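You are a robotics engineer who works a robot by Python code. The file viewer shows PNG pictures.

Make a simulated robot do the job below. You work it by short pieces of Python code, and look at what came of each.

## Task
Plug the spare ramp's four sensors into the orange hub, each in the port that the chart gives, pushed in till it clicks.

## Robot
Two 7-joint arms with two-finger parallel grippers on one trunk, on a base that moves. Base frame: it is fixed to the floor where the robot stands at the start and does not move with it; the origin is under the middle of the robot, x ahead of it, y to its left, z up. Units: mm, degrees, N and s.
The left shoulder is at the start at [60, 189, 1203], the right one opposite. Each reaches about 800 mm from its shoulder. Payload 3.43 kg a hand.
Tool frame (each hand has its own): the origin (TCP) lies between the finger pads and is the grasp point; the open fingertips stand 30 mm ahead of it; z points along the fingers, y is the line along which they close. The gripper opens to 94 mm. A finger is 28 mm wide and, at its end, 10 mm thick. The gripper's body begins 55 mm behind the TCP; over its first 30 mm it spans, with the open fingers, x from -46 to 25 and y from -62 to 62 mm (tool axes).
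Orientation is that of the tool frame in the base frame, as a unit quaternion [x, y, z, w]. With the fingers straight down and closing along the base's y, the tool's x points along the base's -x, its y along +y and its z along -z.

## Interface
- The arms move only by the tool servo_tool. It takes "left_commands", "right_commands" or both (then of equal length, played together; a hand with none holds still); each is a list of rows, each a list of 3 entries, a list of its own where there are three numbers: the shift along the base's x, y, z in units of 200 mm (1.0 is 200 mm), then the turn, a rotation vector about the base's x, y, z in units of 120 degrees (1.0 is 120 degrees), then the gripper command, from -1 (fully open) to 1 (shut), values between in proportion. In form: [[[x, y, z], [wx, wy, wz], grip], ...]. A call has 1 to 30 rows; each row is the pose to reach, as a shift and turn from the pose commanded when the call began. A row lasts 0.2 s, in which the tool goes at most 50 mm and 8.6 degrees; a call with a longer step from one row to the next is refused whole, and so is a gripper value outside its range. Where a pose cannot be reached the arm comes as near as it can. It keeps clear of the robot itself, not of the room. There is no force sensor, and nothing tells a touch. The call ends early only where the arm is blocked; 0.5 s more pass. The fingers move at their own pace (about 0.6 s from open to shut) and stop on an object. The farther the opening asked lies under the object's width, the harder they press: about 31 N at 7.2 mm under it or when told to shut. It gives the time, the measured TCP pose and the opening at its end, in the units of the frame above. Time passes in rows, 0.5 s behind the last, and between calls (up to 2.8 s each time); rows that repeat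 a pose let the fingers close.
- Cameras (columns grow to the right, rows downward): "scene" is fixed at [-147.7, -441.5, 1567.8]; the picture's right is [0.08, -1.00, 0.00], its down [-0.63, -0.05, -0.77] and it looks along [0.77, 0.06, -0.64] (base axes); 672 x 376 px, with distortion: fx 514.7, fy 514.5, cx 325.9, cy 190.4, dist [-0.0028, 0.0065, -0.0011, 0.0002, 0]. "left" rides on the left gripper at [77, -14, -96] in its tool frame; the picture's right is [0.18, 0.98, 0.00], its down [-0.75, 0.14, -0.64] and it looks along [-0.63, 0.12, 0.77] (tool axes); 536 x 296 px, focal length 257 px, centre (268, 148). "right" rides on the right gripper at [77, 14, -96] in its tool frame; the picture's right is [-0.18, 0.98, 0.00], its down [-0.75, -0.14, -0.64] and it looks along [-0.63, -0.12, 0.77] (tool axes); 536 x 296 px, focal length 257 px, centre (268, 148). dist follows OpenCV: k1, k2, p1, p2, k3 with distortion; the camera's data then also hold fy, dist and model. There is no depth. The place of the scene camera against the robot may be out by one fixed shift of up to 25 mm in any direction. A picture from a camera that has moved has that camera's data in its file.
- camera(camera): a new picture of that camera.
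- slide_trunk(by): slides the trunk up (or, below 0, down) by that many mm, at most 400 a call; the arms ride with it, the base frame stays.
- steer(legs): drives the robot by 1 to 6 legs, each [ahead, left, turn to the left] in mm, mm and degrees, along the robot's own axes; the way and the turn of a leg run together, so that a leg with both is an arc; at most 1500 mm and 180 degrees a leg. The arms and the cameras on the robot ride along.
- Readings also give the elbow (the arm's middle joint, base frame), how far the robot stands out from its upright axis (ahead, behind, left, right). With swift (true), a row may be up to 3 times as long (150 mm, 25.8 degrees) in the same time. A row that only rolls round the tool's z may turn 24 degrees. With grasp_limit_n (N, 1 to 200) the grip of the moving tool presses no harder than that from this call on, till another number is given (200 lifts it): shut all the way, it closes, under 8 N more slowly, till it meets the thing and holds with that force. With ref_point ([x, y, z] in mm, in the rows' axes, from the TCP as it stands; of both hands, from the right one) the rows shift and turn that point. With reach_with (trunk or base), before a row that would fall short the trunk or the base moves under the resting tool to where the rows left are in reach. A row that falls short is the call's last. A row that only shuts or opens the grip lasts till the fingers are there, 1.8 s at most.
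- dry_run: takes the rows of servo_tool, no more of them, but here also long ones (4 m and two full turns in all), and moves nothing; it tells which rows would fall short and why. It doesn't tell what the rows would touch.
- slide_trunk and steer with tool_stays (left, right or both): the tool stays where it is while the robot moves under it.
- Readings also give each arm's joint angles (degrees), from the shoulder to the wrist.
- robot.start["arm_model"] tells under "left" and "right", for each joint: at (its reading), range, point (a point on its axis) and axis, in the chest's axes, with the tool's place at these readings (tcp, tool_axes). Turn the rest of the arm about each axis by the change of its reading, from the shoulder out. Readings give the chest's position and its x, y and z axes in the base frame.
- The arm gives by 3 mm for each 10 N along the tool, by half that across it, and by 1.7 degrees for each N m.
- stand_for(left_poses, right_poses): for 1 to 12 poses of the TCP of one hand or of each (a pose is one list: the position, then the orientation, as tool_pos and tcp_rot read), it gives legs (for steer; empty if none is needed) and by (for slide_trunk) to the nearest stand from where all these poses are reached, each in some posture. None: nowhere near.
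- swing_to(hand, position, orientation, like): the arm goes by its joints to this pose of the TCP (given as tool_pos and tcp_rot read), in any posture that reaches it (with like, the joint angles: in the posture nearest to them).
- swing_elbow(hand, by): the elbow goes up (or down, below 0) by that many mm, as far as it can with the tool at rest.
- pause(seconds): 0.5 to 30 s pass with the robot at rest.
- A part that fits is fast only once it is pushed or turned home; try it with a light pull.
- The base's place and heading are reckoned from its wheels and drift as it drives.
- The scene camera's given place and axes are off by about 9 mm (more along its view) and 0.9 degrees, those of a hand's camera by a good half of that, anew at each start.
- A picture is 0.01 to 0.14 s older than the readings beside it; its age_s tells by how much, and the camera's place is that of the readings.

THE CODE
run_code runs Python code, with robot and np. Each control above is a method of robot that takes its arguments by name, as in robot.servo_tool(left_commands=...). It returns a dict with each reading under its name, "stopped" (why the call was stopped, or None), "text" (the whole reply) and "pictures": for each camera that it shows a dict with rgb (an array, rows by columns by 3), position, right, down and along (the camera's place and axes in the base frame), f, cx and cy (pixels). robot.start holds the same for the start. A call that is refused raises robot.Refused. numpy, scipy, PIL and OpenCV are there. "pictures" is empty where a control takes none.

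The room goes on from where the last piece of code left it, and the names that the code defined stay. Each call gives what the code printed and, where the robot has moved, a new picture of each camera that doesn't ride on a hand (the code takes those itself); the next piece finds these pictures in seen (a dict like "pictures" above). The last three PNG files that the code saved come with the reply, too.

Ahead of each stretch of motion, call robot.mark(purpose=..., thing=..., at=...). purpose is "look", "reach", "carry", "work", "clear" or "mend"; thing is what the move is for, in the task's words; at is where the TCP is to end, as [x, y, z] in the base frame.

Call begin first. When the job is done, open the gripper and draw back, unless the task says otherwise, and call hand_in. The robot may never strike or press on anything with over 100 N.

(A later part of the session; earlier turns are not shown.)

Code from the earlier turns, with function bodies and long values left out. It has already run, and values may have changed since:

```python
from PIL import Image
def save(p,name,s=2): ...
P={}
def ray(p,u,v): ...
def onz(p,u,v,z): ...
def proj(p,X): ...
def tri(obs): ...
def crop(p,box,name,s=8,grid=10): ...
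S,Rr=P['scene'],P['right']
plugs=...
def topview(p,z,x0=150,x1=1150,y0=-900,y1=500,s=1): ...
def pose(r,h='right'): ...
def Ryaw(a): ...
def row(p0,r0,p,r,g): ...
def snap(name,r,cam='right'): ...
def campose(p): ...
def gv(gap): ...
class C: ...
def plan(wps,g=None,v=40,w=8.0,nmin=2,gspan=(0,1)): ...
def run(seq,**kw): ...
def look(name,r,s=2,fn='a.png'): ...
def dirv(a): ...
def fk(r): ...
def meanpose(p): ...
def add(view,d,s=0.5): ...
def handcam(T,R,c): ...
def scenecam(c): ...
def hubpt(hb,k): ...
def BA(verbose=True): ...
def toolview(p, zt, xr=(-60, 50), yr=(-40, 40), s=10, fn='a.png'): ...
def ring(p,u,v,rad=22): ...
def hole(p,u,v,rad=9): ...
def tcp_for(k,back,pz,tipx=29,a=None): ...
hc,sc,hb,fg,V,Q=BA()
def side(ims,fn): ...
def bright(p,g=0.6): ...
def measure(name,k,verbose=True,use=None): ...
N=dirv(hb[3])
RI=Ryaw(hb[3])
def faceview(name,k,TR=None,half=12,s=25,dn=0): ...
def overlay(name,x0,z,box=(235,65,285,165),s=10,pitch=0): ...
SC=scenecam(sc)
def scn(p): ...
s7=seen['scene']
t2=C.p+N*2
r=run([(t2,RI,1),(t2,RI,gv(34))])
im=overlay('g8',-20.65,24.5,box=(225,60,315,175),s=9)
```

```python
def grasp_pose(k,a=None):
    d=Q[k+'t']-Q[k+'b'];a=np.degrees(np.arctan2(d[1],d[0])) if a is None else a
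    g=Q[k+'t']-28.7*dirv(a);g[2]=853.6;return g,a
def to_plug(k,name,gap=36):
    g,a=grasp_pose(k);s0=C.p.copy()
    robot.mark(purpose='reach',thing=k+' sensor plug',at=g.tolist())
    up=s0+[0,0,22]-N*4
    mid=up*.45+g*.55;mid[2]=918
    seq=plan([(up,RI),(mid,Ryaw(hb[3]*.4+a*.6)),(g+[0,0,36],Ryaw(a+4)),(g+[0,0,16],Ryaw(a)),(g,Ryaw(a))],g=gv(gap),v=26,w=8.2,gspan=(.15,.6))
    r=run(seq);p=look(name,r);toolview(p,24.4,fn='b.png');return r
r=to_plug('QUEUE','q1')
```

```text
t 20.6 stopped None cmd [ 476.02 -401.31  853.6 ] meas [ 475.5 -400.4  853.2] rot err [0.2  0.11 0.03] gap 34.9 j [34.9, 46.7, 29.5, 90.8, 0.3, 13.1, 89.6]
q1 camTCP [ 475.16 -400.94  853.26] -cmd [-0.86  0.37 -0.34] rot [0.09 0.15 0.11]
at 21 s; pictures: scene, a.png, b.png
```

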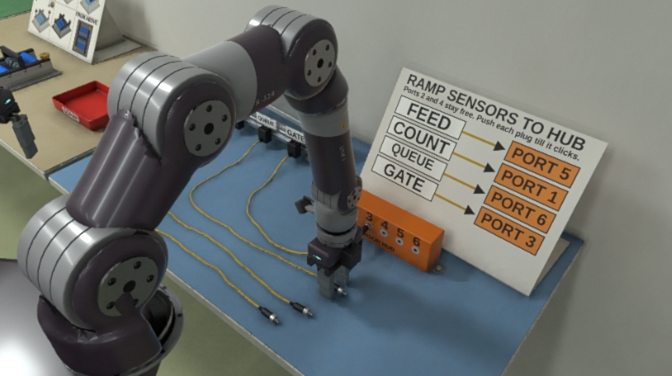

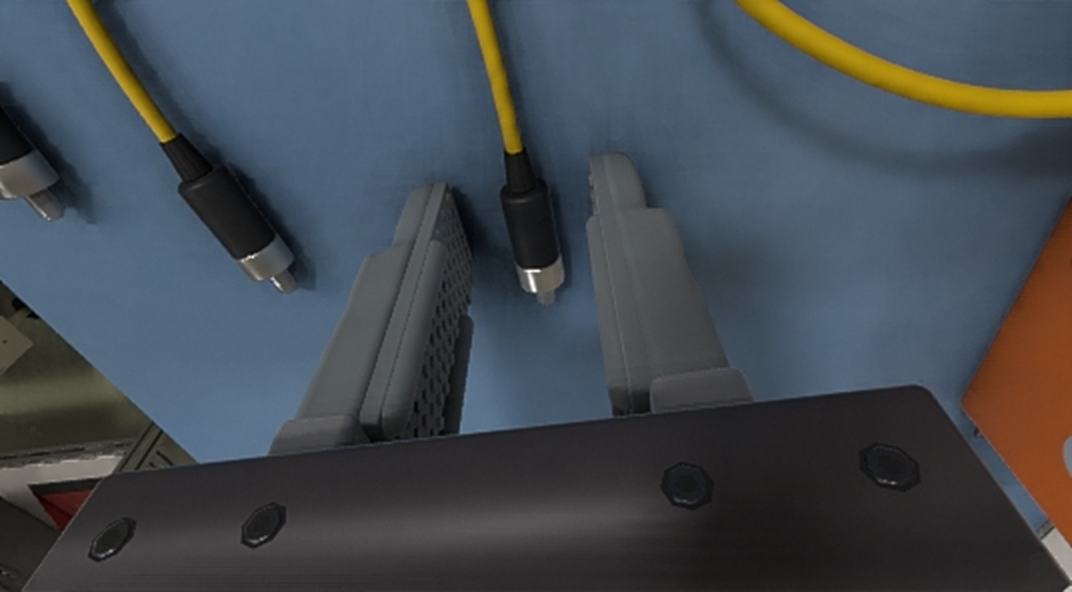

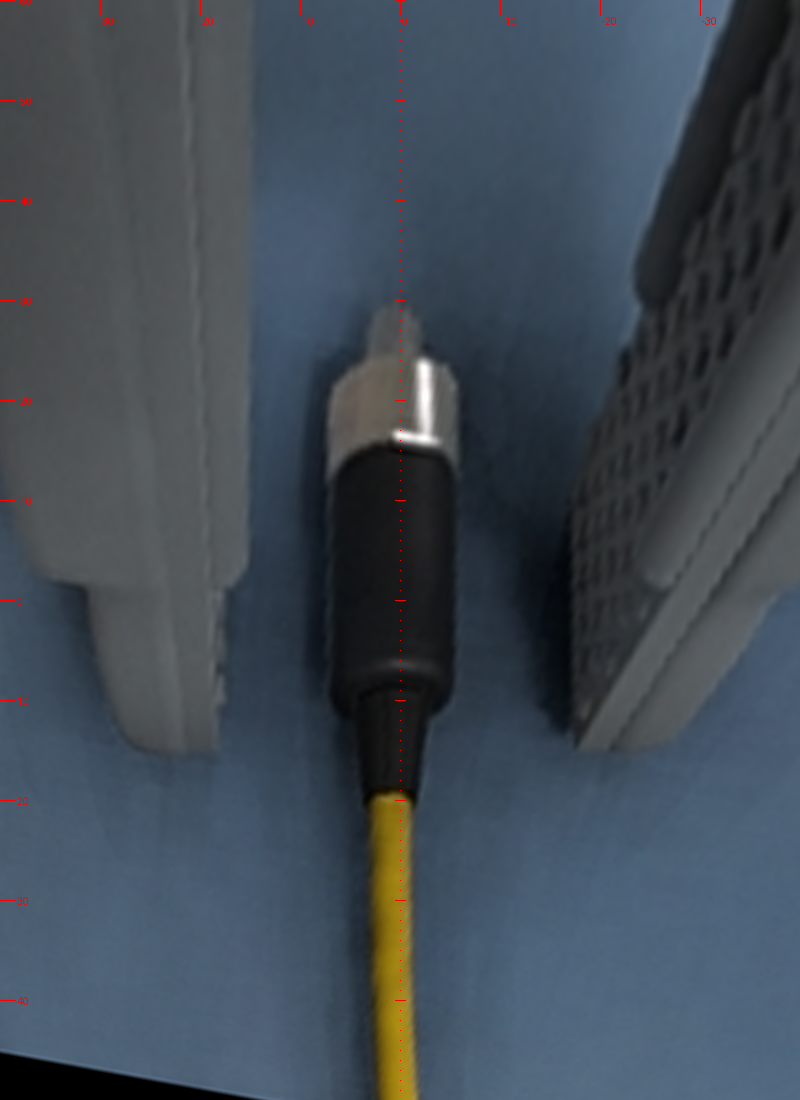

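```python
PZ=24.3
def to_port(k,port,name,shift=0,lift=40):
    a=C.R.as_matrix();a=np.degrees(np.arctan2(-a[1,0],-a[0,0]))
    g=C.p+C.R.apply([0,shift,0])
    r=run([(g,C.R,1.0)])
    assert 10.5<r['right_finger_gap']<13.5
    look(name+'c',r,fn=None)
    tgt=tcp_for(port,9,PZ+.2,tipx=30);s0=C.p.copy()
    robot.mark(purpose='carry',thing=k+' sensor plug',at=tgt.tolist())
    mid=s0*.55+tgt*.45;mid[2]=s0[2]+lift+8
    seq=plan([(s0+[0,0,22],Ryaw(a+2)),(mid,Ryaw(a*.5+hb[3]*.5)),(tgt-N*12+[0,0,lift-33],Ryaw(hb[3]-9)),(tgt,RI)],v=28,w=8.2)
    r=run(seq);p=look(name,r);q=measure(name,port)
    side([overlay(name+'c',-20.3,24.5),overlay(name,-20.3,24.5)],'b.png');return r,q
r,q=to_port('QUEUE',6,'q2',shift=.5)
```

```text
t 21.3 stopped None cmd [ 476.43 -401.59  853.6 ] meas [ 475.8 -400.8  853.1] rot err [0.15 0.21 0.03] gap 12.1 j [34.9, 46.8, 29.5, 90.7, 0.3, 13.2, 89.6]
q2c camTCP [ 475.47 -401.37  853.17] -cmd [-0.96  0.22 -0.43] rot [0.14 0.21 0.12]
t 24.6 stopped None cmd [ 514.3  -527.41  891.01] meas [ 514.3 -528.3  890.9] rot err [ 0.    0.   -0.01] gap 12.1 j [44.6, 57.6, 16.8, 69.8, 0.1, 35.6, -10.1]
q2 camTCP [ 515.36 -526.32  890.82] -cmd [ 1.06  1.09 -0.19] rot [ 0.02 -0.14  0.14]
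q2 ports used [4, 5] res 0.013367156569756846 port in tool [-38.09   0.54  24.37] TCP vis [ 514.7  -528.39  890.84] vis-cmd (n,e,z) [ 0.88  0.58 -0.17] rot [-0.01 -0.07  0.05]
at 25 s; pictures: scene, a.png, b.png
```

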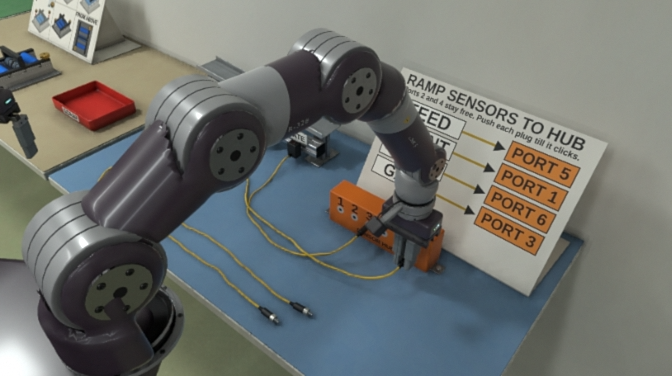

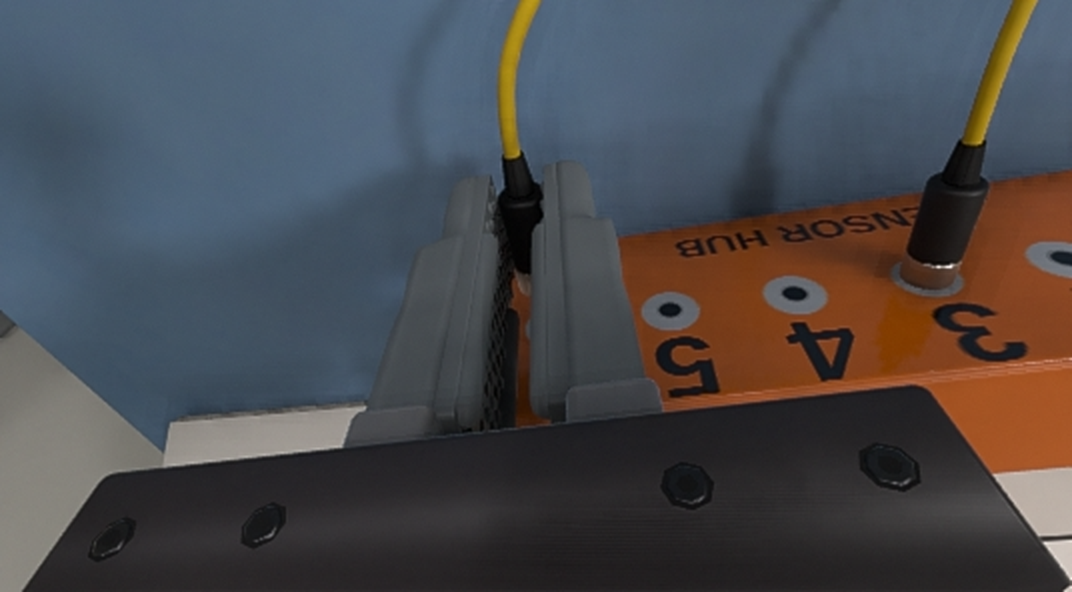

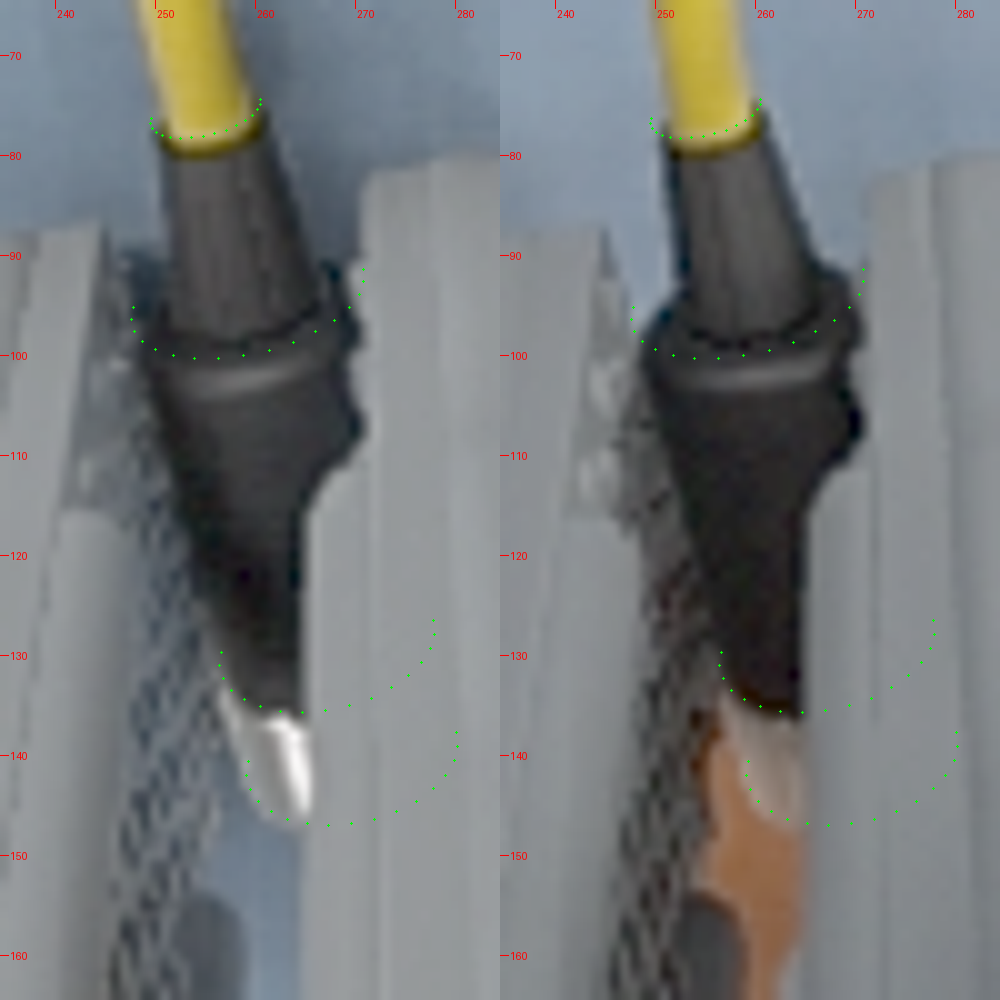

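```python
def insert(k,port,name,q,nut,pz,over=7.5):
    q,T2,R2=q
    al=C.p+R2.apply([0,q[1],q[2]-pz])
    d=-q[0]-(nut+9.5)          # free way to the face
    home=al+N*(-q[0]-nut)
    robot.mark(purpose='work',thing=f'{k} sensor plug into port {port}',at=home.tolist())
    r=run([(al+N*x,RI,1) for x in(d*.45,d-1,d+1.5,d+4,d+6.5)])
    look(name+'a',r,fn=None);q1=measure(name+'a',port)[0]
    if -q1[0]>nut+9.5-2.2:
        print('not in');return None
    s0=C.p.copy();t=home+N*over
    r=run([(s0+(t-s0)*f,RI,1) for f in(.3,.58,.82,1)])
    look(name+'b',r);q1=measure(name+'b',port)[0]
    side([overlay(name+'a',-20.3,24.5),overlay(name+'b',-20.3,24.5),overlay(name+'b',q1[0],q1[2])],'b.png')
    return home
home=insert('QUEUE',6,'q3',q,21.0,24.1,over=7.5)
```

```text
t 26.2 stopped None cmd [ 526.22 -534.96  890.74] meas [ 523.3 -534.   891.2] rot err [ 0.18  0.18 -0.12] gap 12.1 j [44.3, 60.5, 15.0, 66.1, 0.0, 38.7, -9.5]
q3a camTCP [ 525.72 -534.17  889.42] -cmd [-0.5   0.79 -1.32] rot [0.11 0.18 0.04]
q3a ports used [4, 5] res 0.018180659739357452 port in tool [-26.88   0.07  24.01] TCP vis [ 524.34 -534.39  890.62] vis-cmd (n,e,z) [-1.87  0.59 -0.12] rot [ 0.15  0.17 -0.04]
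t 27.2 stopped None cmd [ 534.87 -540.91  890.74] meas [ 529.5 -537.5  891.9] rot err [ 0.57  0.66 -0.15] gap 12.1 j [44.1, 62.6, 13.6, 63.4, -0.2, 41.2, -9.1]
q3b camTCP [ 529.88 -536.35  891.36] -cmd [-4.99  4.56  0.62] rot [ 0.25  0.73 -0.08]
q3b ports used [4, 5] res 0.01922230014622528 port in tool [-21.01   0.13  24.36] TCP vis [ 529.38 -537.85  891.16] vis-cmd (n,e,z) [-6.26  0.58  0.42] rot [ 0.39  0.71 -0.14]
at 27 s; pictures: scene, a.png, b.png
```

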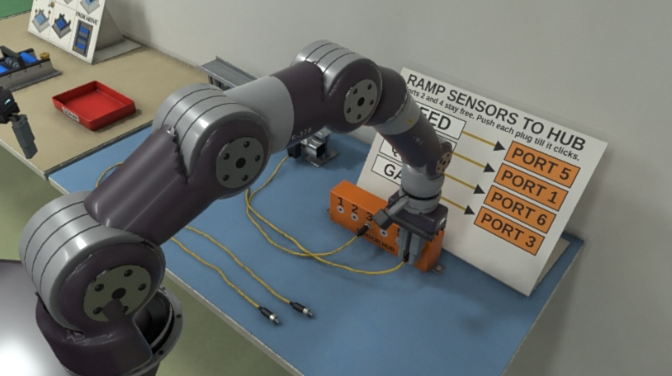

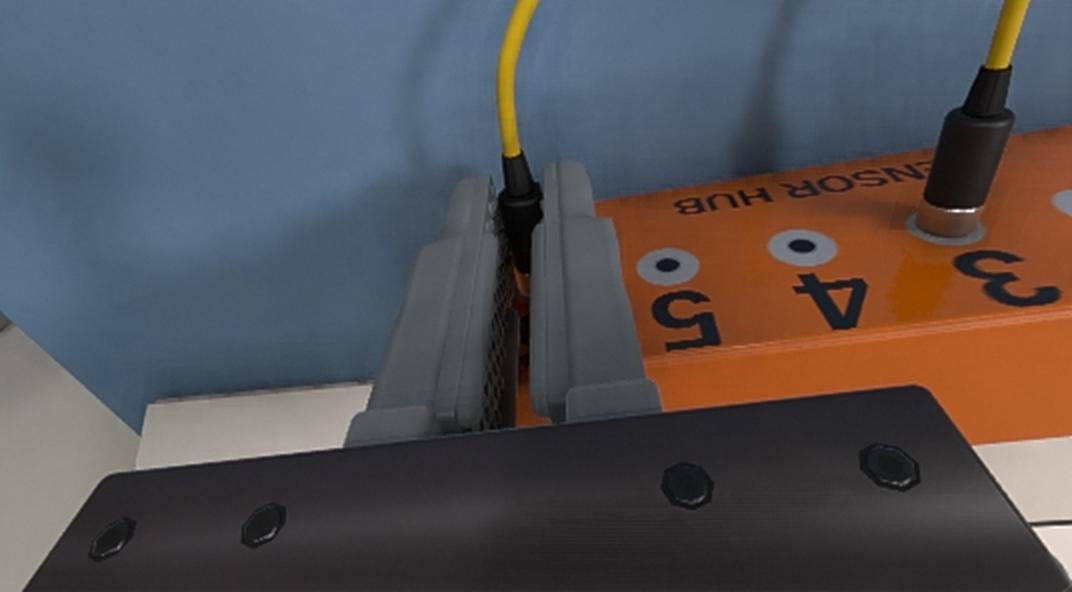

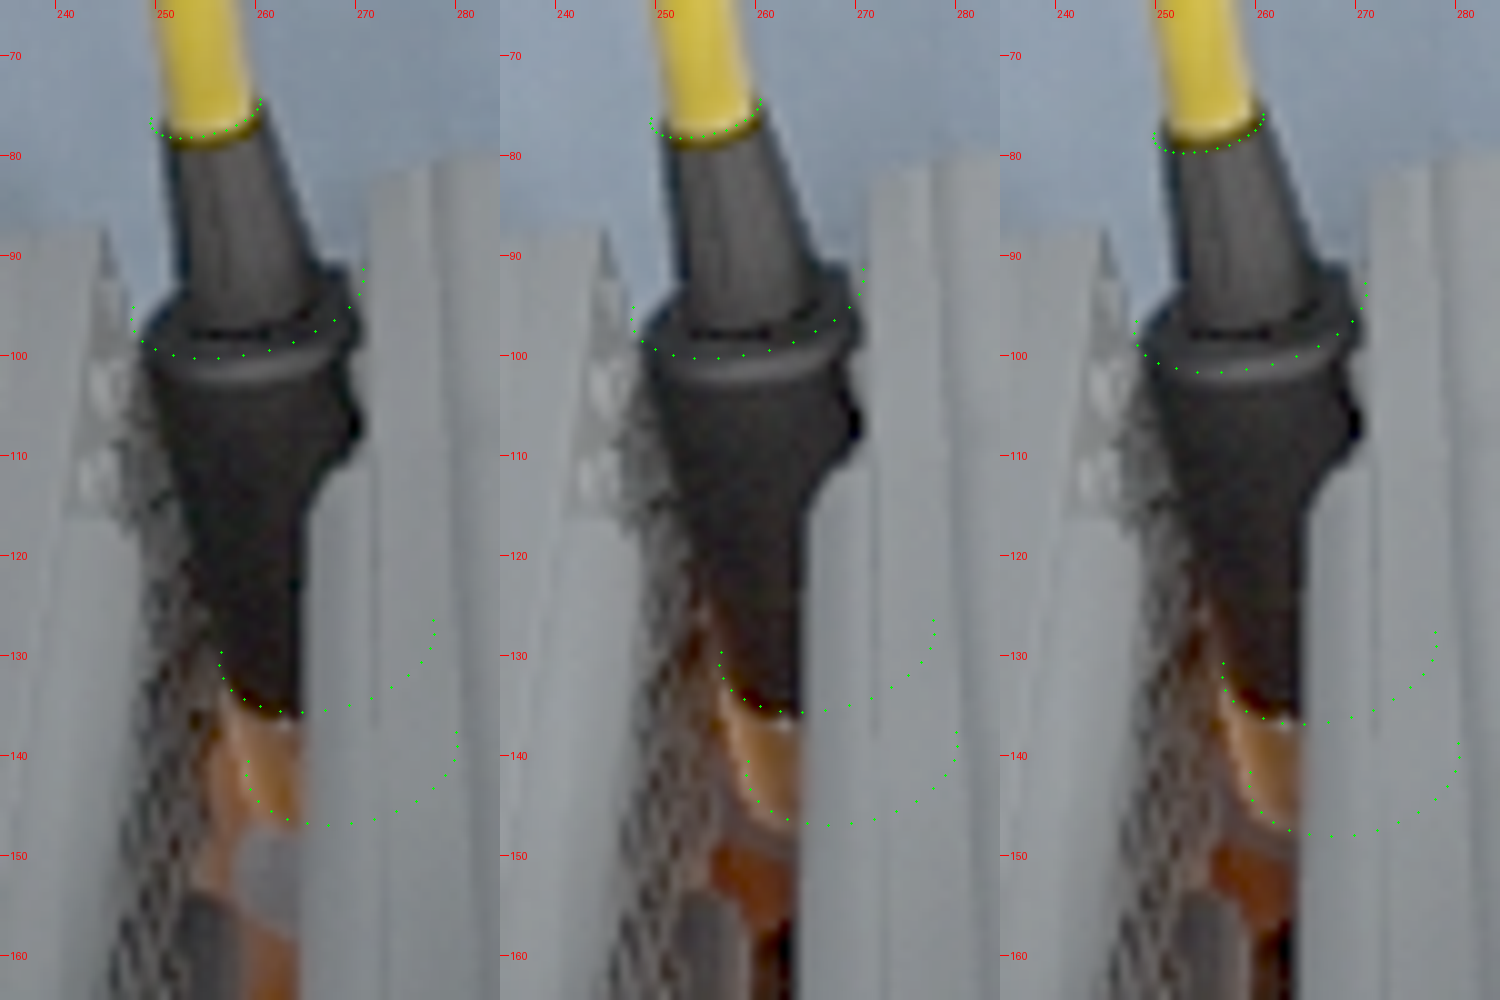

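```python
def pull(k,port,name,back):
    s0=C.p.copy();t=s0-N*back
    robot.mark(purpose='work',thing=k+' sensor plug, light pull check',at=t.tolist())
    r=run([(s0+(t-s0)*f,RI,1) for f in(.45,.8,1)])
    look(name,r,fn=None);q1=measure(name,port)[0]
    side([overlay(name,-20.3,24.5),overlay(name,q1[0],q1[2])],'b.png');return q1
pull('QUEUE',6,'q4',11.3)
```

```text
t 28.1 stopped None cmd [ 525.56 -534.51  890.74] meas [ 528.1 -537.7  890.9] rot err [-0.18 -0.18  0.1 ] gap 12.1 j [44.3, 60.4, 15.0, 65.9, 0.1, 38.1, -9.7]
q4 camTCP [ 528.73 -536.18  891.66] -cmd [ 3.17 -1.67  0.92] rot [-0.43 -0.25  0.03]
q4 ports used [4, 5] res 0.03775772516817711 port in tool [-21.11   0.15  24.34] TCP vis [ 528.86 -537.55  890.72] vis-cmd (n,e,z) [ 4.44  0.64 -0.02] rot [-0.31 -0.22  0.01]
at 28 s; pictures: scene, b.png
```

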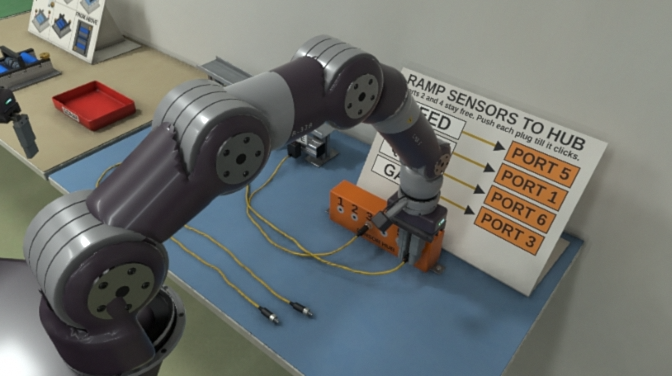

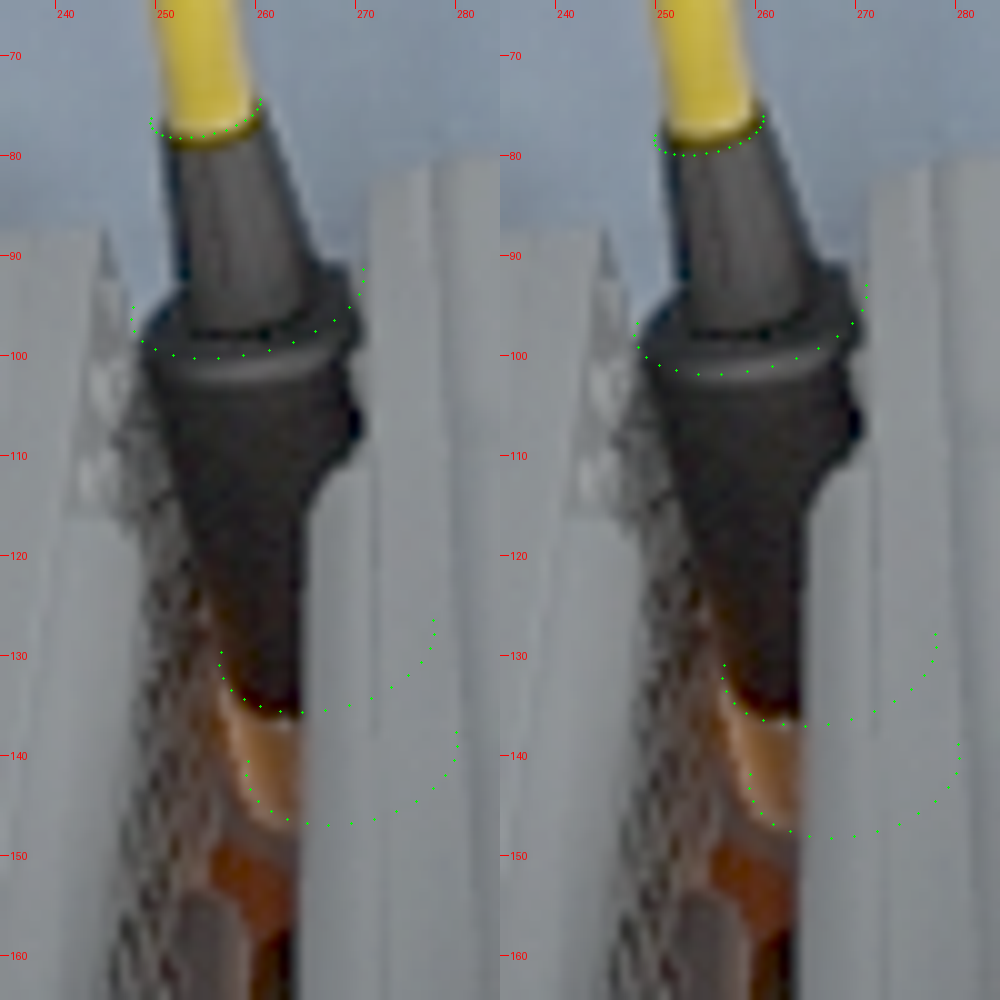

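```python
T,R=meanpose(P['q1']);T=(T+P['q1']['cmd'][0])/2;cam=handcam(T,R,hc)
ct=onz(cam,143,143,T[2]-24.1);cb=onz(cam,85.5,69.3,T[2]-24.1);d=ct-cb
print(ct,cb,np.linalg.norm(d),np.degrees(np.arctan2(d[1],d[0])),Q['COUNTt'],Q['COUNTb'],onz(cam,27,108,T[2]-24.1),Q['FEEDt'])
def release(k,fwd,gap=32):
    t=C.p+N*fwd
    robot.mark(purpose='clear',thing=k+' sensor plug',at=(t+[0,0,22]).tolist())
    return run([(t,RI,1),(t,RI,gv(gap))])
d0=np.abs(seen['scene']['rgb'][295:330,250:320].astype(int)-S['rgb'][295:330,250:320]).max();print('scene change',d0)
r=release('QUEUE',3.4);look('q5',r,fn=None);q1=measure('q5',6)[0]
overlay('q5',q1[0],q1[2],box=(225,60,315,175),s=9).save('c.png')
def to_plug(k,name,gap=36,zmid=922):
    g,a=grasp_pose(k);s0=C.p.copy()
    robot.mark(purpose='reach',thing=k+' sensor plug',at=g.tolist())
    up=s0+[0,0,22]-N*4
    mid=up*.45+g*.55;mid[2]=zmid
    seq=plan([(up,RI),(mid,Ryaw(hb[3]*.4+a*.6)),(g+[0,0,38],Ryaw(a+4)),(g+[0,0,16],Ryaw(a)),(g,Ryaw(a))],g=gv(gap),v=30,w=8.2,gspan=(.15,.6))
    r=run(seq);p=look(name,r);toolview(p,24.4,fn='b.png');return r
r=to_plug('COUNT','c1')
```

```text
[ 410.1  -366.76  829.31] [ 432.34 -325.65  829.31] 46.73920663968892 -118.40712297707213 [ 408.   -367.82  830.07] [ 431.41 -325.65  830.07] [ 388.41 -311.85  829.31] [ 387.65 -311.77  830.07]
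scene change 14
t 28.8 stopped None cmd [ 528.36 -536.43  890.74] meas [ 528.5 -536.3  890.3] rot err [ 0.11 -0.03 -0.01] gap 31.8 j [44.3, 61.2, 14.6, 65.1, 0.1, 39.2, -9.7]
q5 camTCP [ 528.91 -536.49  890.41] -cmd [ 0.55 -0.05 -0.33] rot [-0.07  0.06  0.03]
q5 ports used [4] res 0.012790672768971945 port in tool [-21.81   0.35  23.49] TCP vis [ 528.28 -537.45  890.01] vis-cmd (n,e,z) [ 0.51  0.88 -0.73] rot [ 0.    0.03 -0.01]
t 32.1 stopped None cmd [ 421.93 -342.72  853.6 ] meas [ 422.  -342.3  853.4] rot err [-0.06  0.1   0.21] gap 35.7 j [31.5, 38.7, 37.7, 104.0, 1.9, -0.4, 85.5]
c1 camTCP [ 420.7  -341.9   854.88] -cmd [-1.23  0.82  1.28] rot [-0.08  0.23  0.28]
at 32 s; pictures: scene, c.png, a.png, b.png
```

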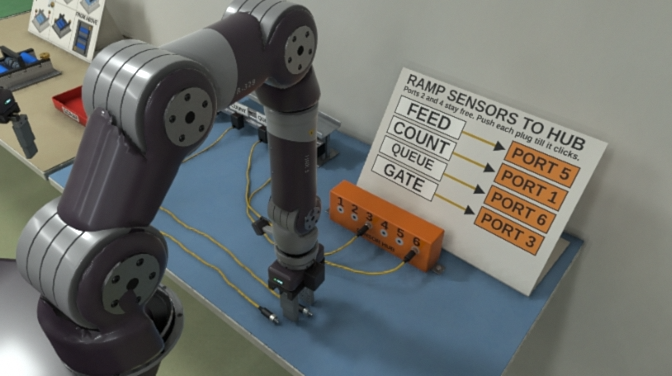

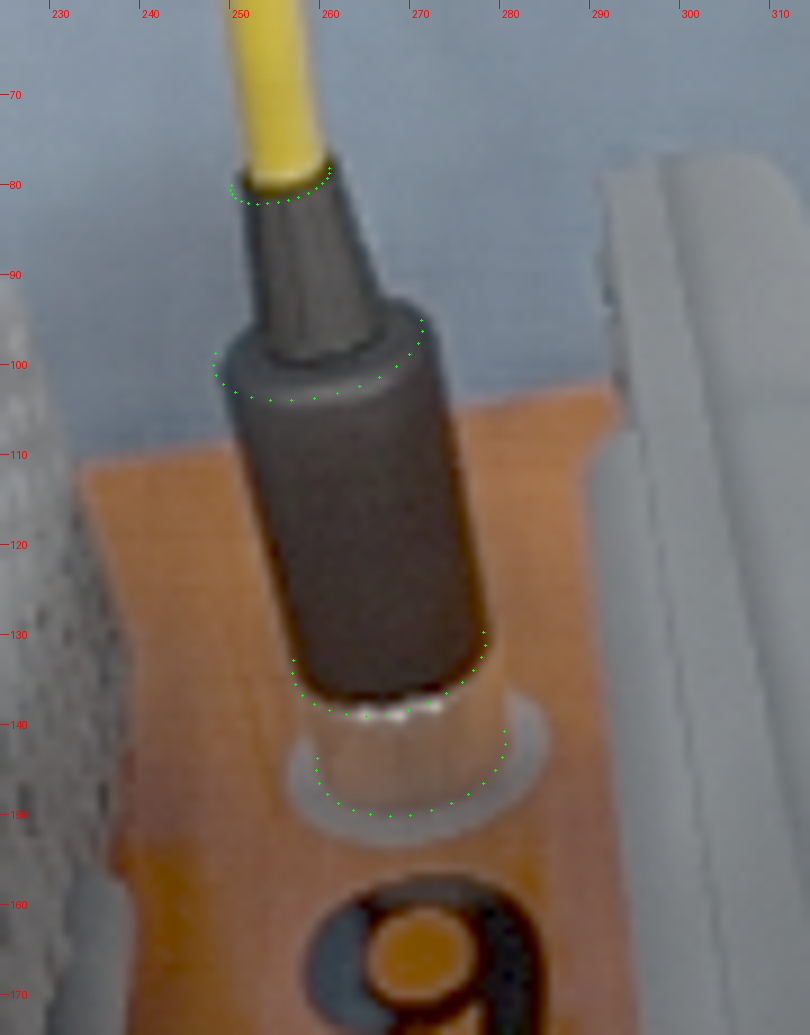

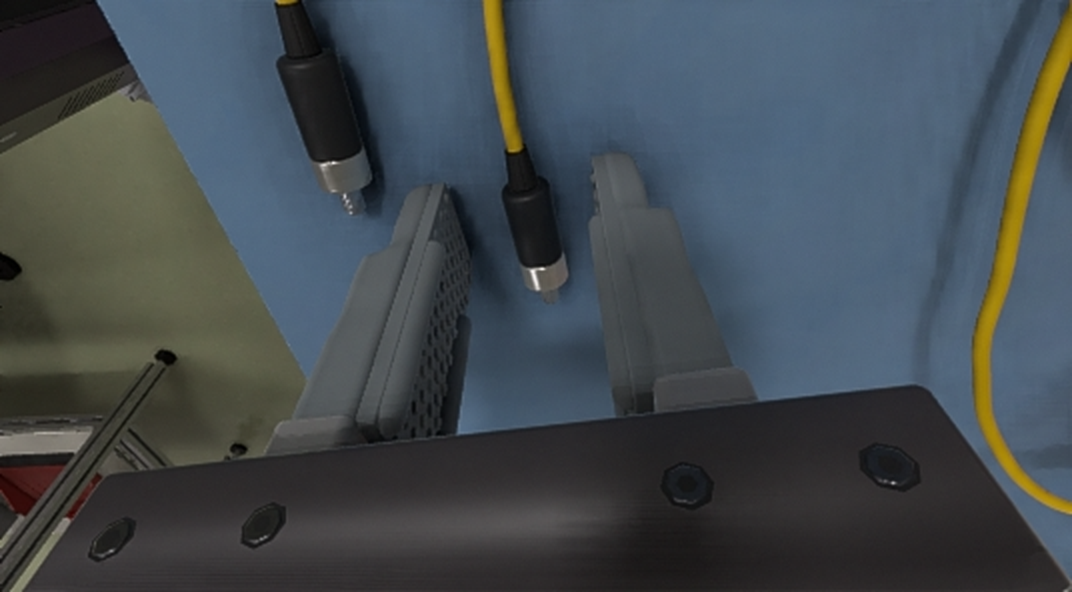

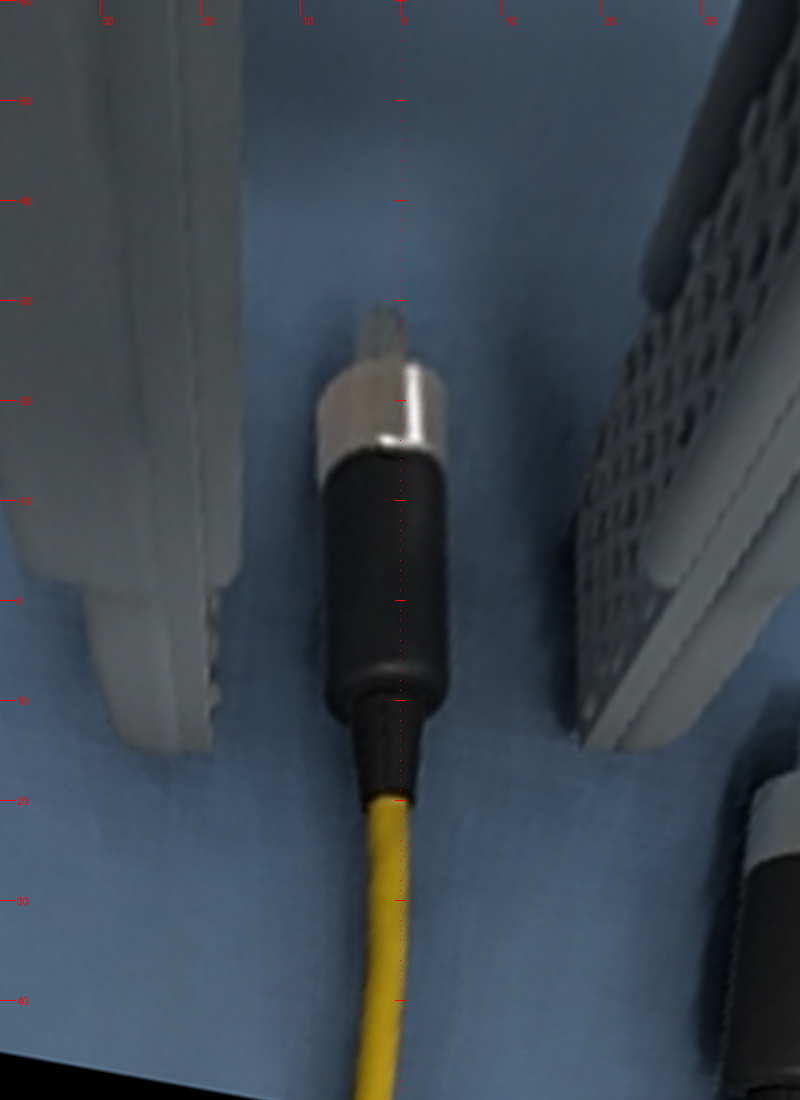

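```python
r,q=to_port('COUNT',1,'c2',shift=1.3,lift=46)
```

```text
t 32.7 stopped None cmd [ 423.07 -343.35  853.6 ] meas [ 422.2 -342.6  854.5] rot err [0.04 0.16 0.21] gap 11.8 j [31.5, 38.9, 37.3, 104.0, 2.0, -0.1, 85.5]
c2c camTCP [ 423.16 -342.38  854.53] -cmd [0.1  0.98 0.93] rot [-0.03  0.24  0.35]
t 35.7 stopped None cmd [ 616.77 -378.56  891.01] meas [ 616.6 -378.7  891.3] rot err [0.03 0.11 0.1 ] gap 11.8 j [23.1, 58.5, 15.7, 69.7, 0.0, 36.1, 11.5]
c2 camTCP [ 617.47 -377.8   891.89] -cmd [0.69 0.76 0.88] rot [-0.02  0.03  0.13]
c2 ports used [4, 5] res 0.03585269311501804 port in tool [-39.15  -0.59  24.16] TCP vis [ 616.95 -378.09  890.72] vis-cmd (n,e,z) [-0.12 -0.49 -0.29] rot [0.06 0.05 0.13]
at 36 s; pictures: scene, a.png, b.png
```

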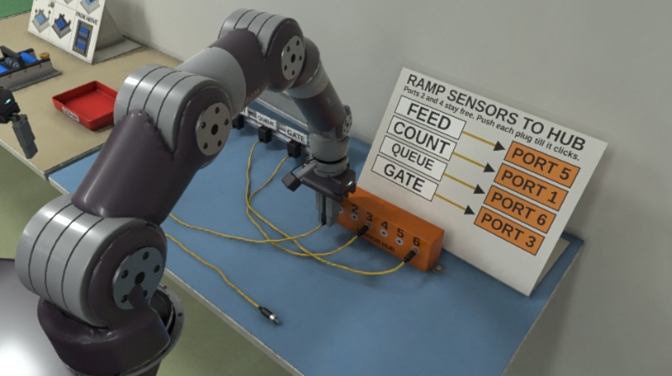

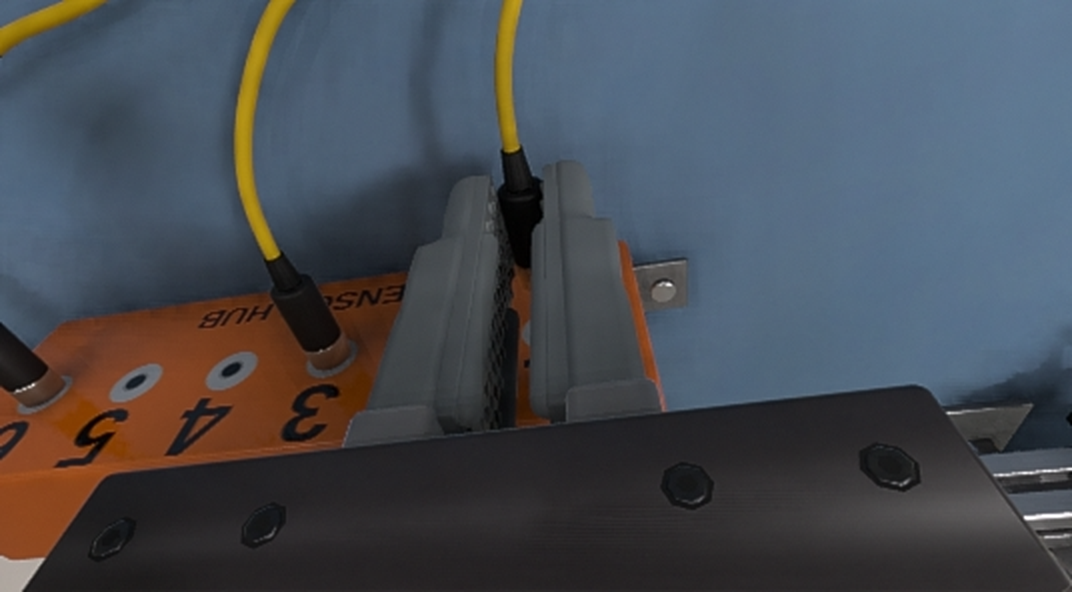

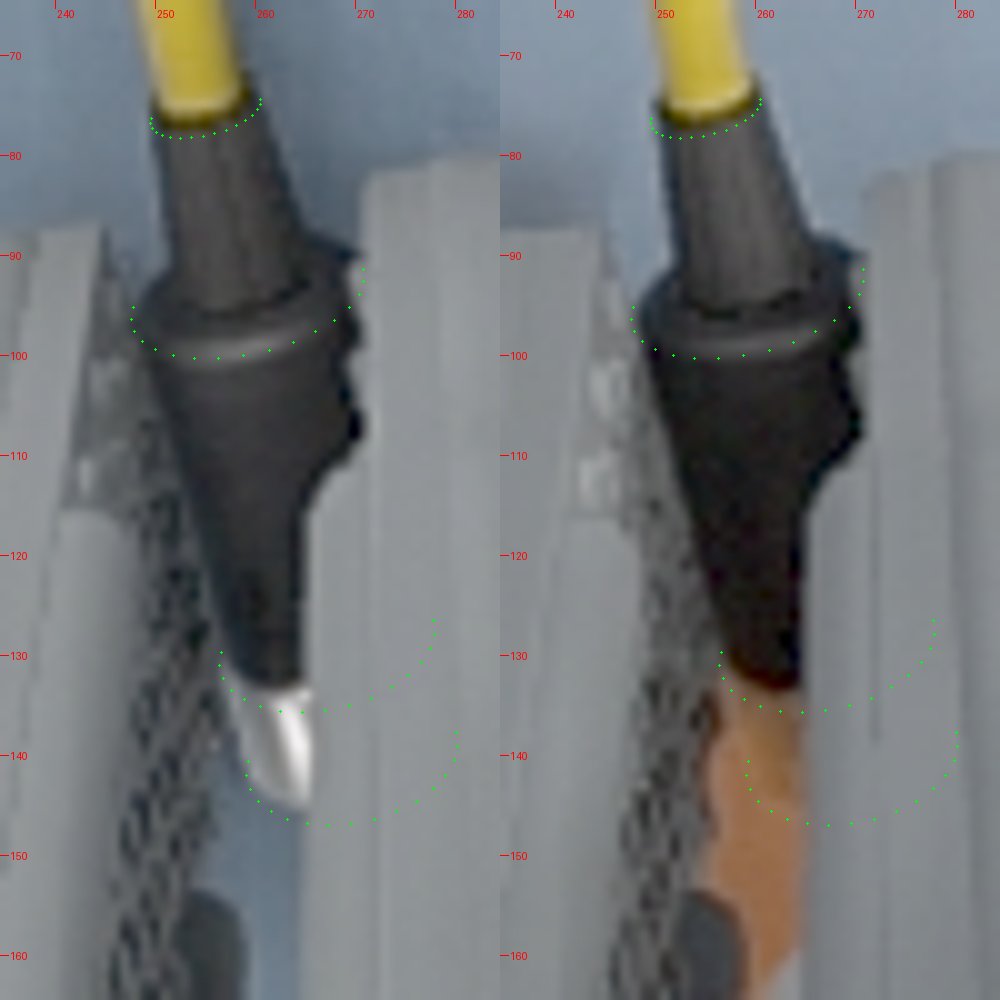

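```python
home=insert('COUNT',1,'c3',q,20.5,25.3,over=7.2)
```

```text
t 37.0 stopped None cmd [ 629.33 -387.93  892.15] meas [ 627.2 -386.4  892.5] rot err [ 0.25  0.4  -0.12] gap 11.8 j [23.5, 61.4, 13.7, 65.7, -0.1, 39.5, 11.3]
c3a camTCP [ 627.01 -385.74  893.44] -cmd [-2.32  2.18  1.29] rot [-0.01  0.38 -0.04]
c3a ports used [4, 5] res 0.05152693406313347 port in tool [-26.55   0.06  25.82] TCP vis [ 627.19 -385.71  892.51] vis-cmd (n,e,z) [-3.03 -0.61  0.36] rot [ 0.12  0.4  -0.05]
t 38.2 stopped None cmd [ 637.74 -393.71  892.15] meas [ 632.5 -390.7  893.6] rot err [ 0.35  0.73 -0.12] gap 11.8 j [23.7, 63.9, 12.2, 62.6, 0.0, 42.3, 11.1]
c3b camTCP [ 632.71 -389.33  892.53] -cmd [-5.02  4.38  0.37] rot [0.14 0.78 0.03]
c3b ports used [4, 5] res 0.018974697939555085 port in tool [-19.72   0.29  25.73] TCP vis [ 632.82 -389.85  892.5 ] vis-cmd (n,e,z) [-6.24 -0.39  0.35] rot [ 0.28  0.73 -0.03]
at 38 s; pictures: scene, a.png, b.png
```

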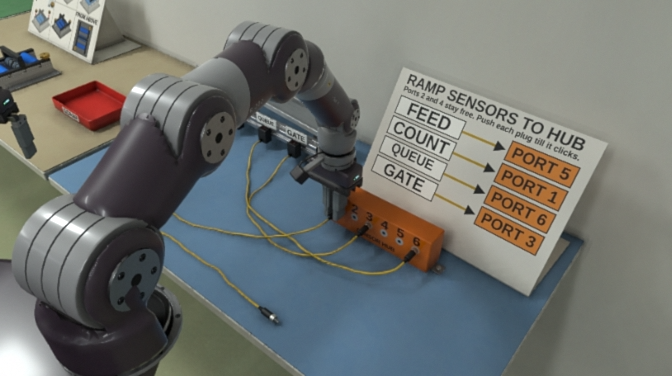

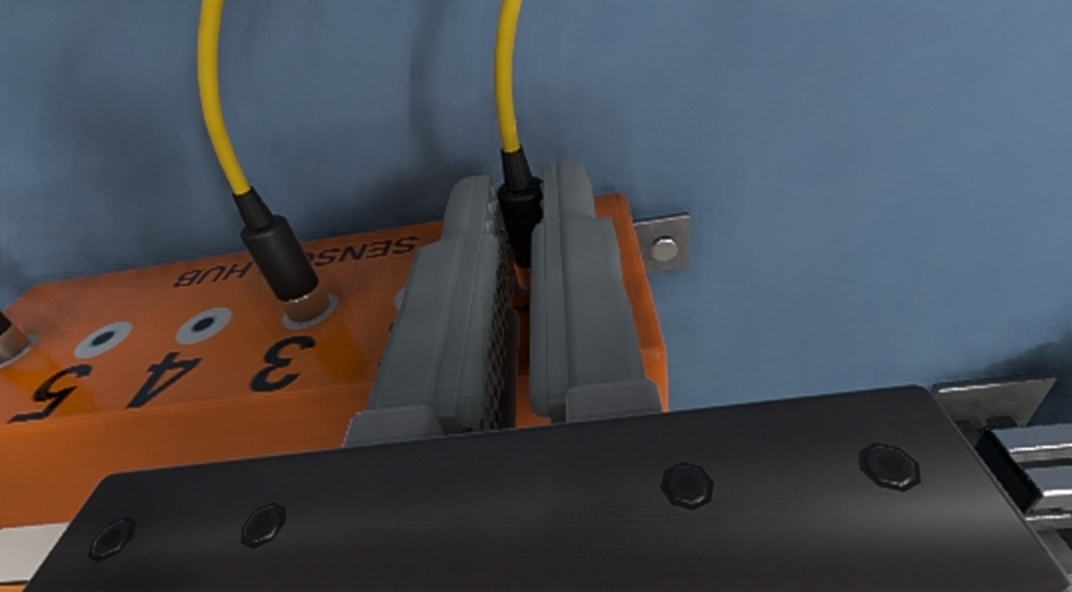

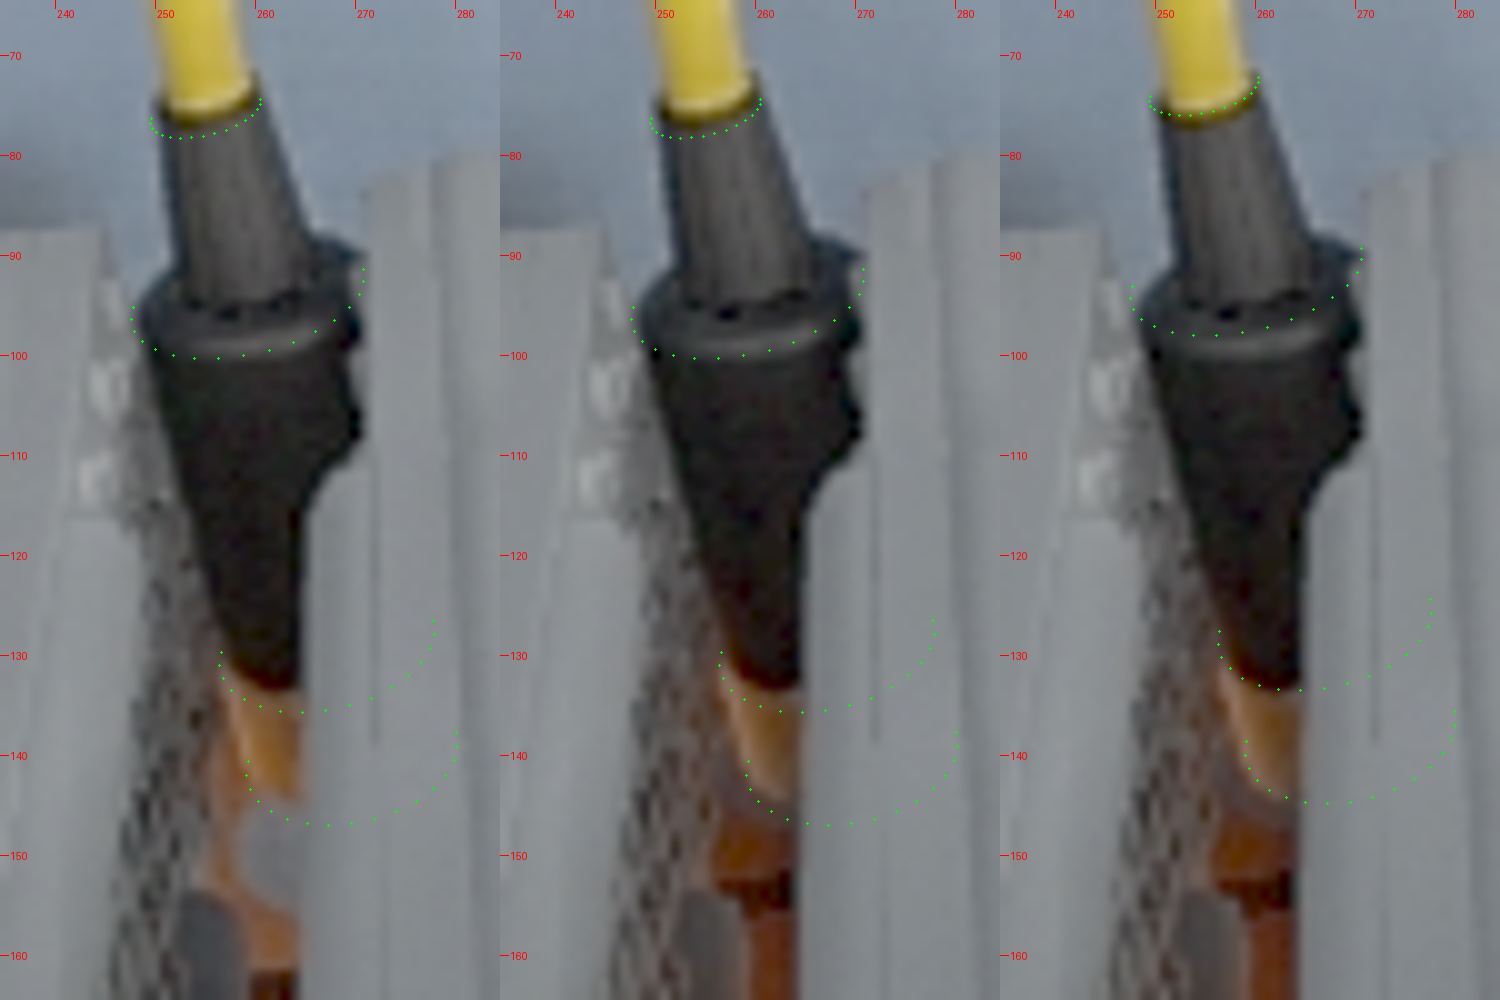

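```python
q1=pull('COUNT',1,'c4',10.1)
side([crop(S,(245,285,325,335),'a.png',8),crop(robot.camera(camera='scene')['pictures']['scene'],(245,285,325,335),'a.png',8)],'a.png')
T,R=meanpose(P['c1']);T=(T+P['c1']['cmd'][0])/2;cam=handcam(T,R,hc)
ft=onz(cam,178.5,105,829.3);fb=onz(cam,144,1.5,829.3);d=ft-fb
print(ft,fb,np.linalg.norm(d),np.degrees(np.arctan2(d[1],d[0])),Q['FEEDt'],Q['FEEDb'])
```

```text
t 39.1 stopped None cmd [ 629.42 -387.98  892.15] meas [ 631.7 -389.3  891.9] rot err [-0.39 -0.48 -0.01] gap 11.8 j [23.5, 61.3, 13.8, 65.6, -0.2, 38.7, 11.3]
c4 camTCP [ 631.44 -387.99  892.88] -cmd [ 2.02 -0.01  0.73] rot [-0.35 -0.46 -0.12]
c4 ports used [4, 5] res 0.06501497828229219 port in tool [-19.92   0.17  25.85] TCP vis [ 632.17 -389.38  892.14] vis-cmd (n,e,z) [ 3.06 -0.41 -0.01] rot [-0.33 -0.51  0.01]
[ 389.34 -312.2   829.3 ] [ 417.04 -273.06  829.3 ] 47.94986826224853 -125.29344870675425 [ 387.65 -311.77  830.07] [ 416.14 -272.31  830.07]
at 39 s; pictures: scene, b.png, a.png
```

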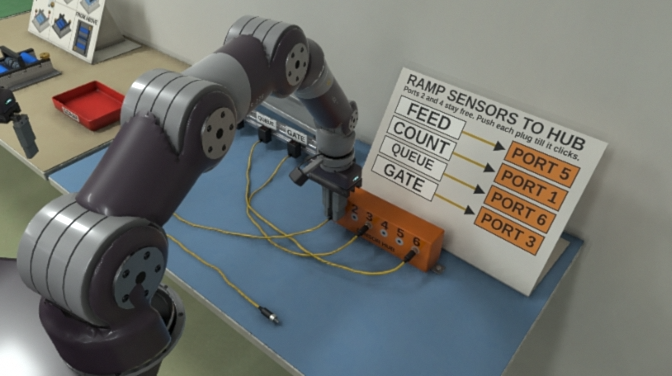

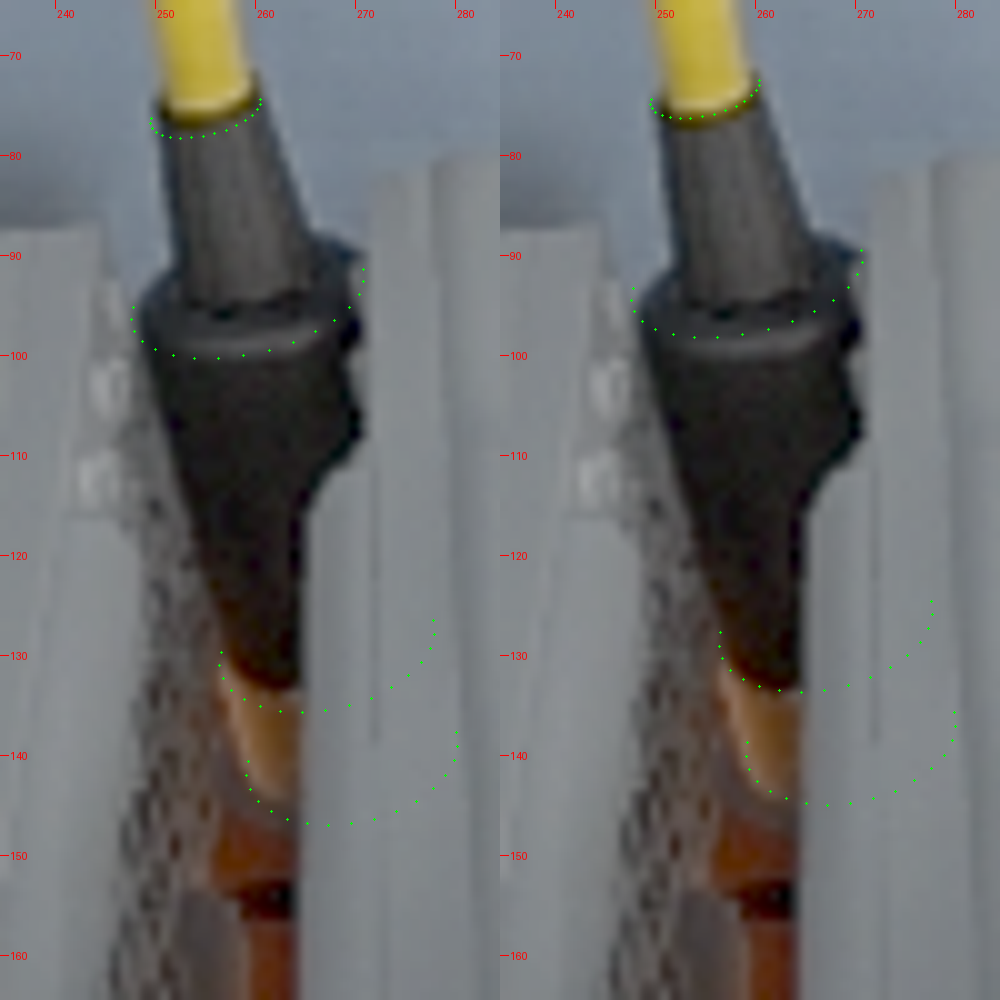

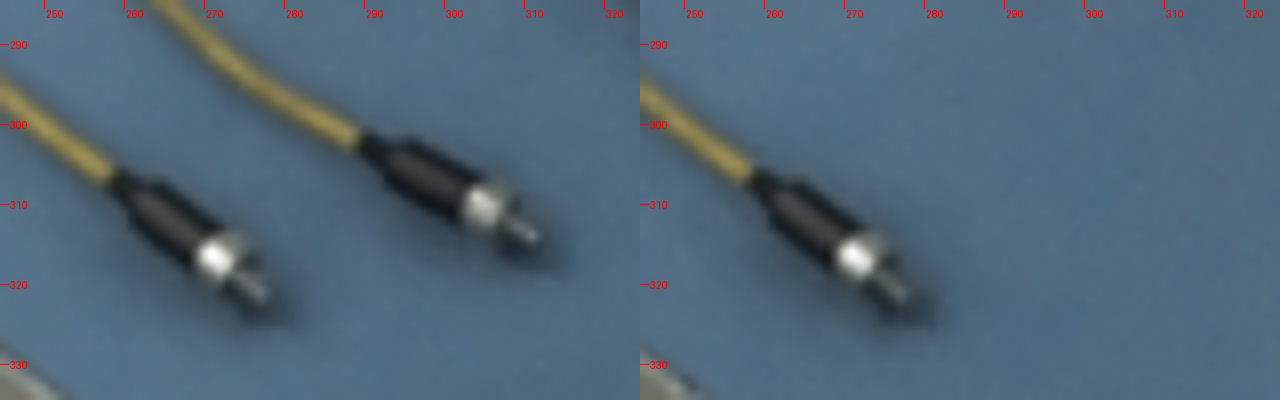

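```python
Q['FEEDt']=ft+[0.2,-0.1,0];Q['FEEDb']=fb+[0.2,-0.1,0]
r=release('COUNT',3.0);look('c5',r,fn=None);q1=measure('c5',1)[0]
overlay('c5',q1[0],q1[2],box=(225,60,315,175),s=7).save('c.png')
def grasp_pose(k,a=None):
    d=Q[k+'t']-Q[k+'b'];a=np.degrees(np.arctan2(d[1],d[0])) if a is None else a
    g=Q[k+'t']-28.7*dirv(a);g[2]=853.0;return g,a
r=to_plug('FEED','f1')
```

```text
t 40.0 stopped None cmd [ 631.89 -389.68  892.15] meas [ 632.5 -388.5  890.2] rot err [ 0.18  0.18 -0.12] gap 31.8 j [23.6, 62.4, 13.2, 64.3, 0.1, 40.2, 11.0]
c5 camTCP [ 632.13 -388.85  891.6 ] -cmd [ 0.24  0.83 -0.55] rot [ 0.15  0.27 -0.  ]
c5 ports used [4, 5] res 0.04223141560218835 port in tool [-20.48  -0.09  24.1 ] TCP vis [ 632.18 -389.06  890.71] vis-cmd (n,e,z) [-0.12 -0.68 -1.44] rot [ 0.18  0.22 -0.02]
t 44.1 stopped None cmd [ 406.12 -288.87  853.  ] meas [ 405.9 -290.8  853.5] rot err [0.   0.   0.06] gap 35.5 j [23.3, 22.4, 62.5, 94.9, 8.2, 0.2, 93.8]
f1 camTCP [ 406.28 -290.14  852.22] -cmd [ 0.16 -1.27 -0.78] rot [-0.05  0.18  0.2 ]
at 44 s; pictures: scene, c.png, a.png, b.png
```

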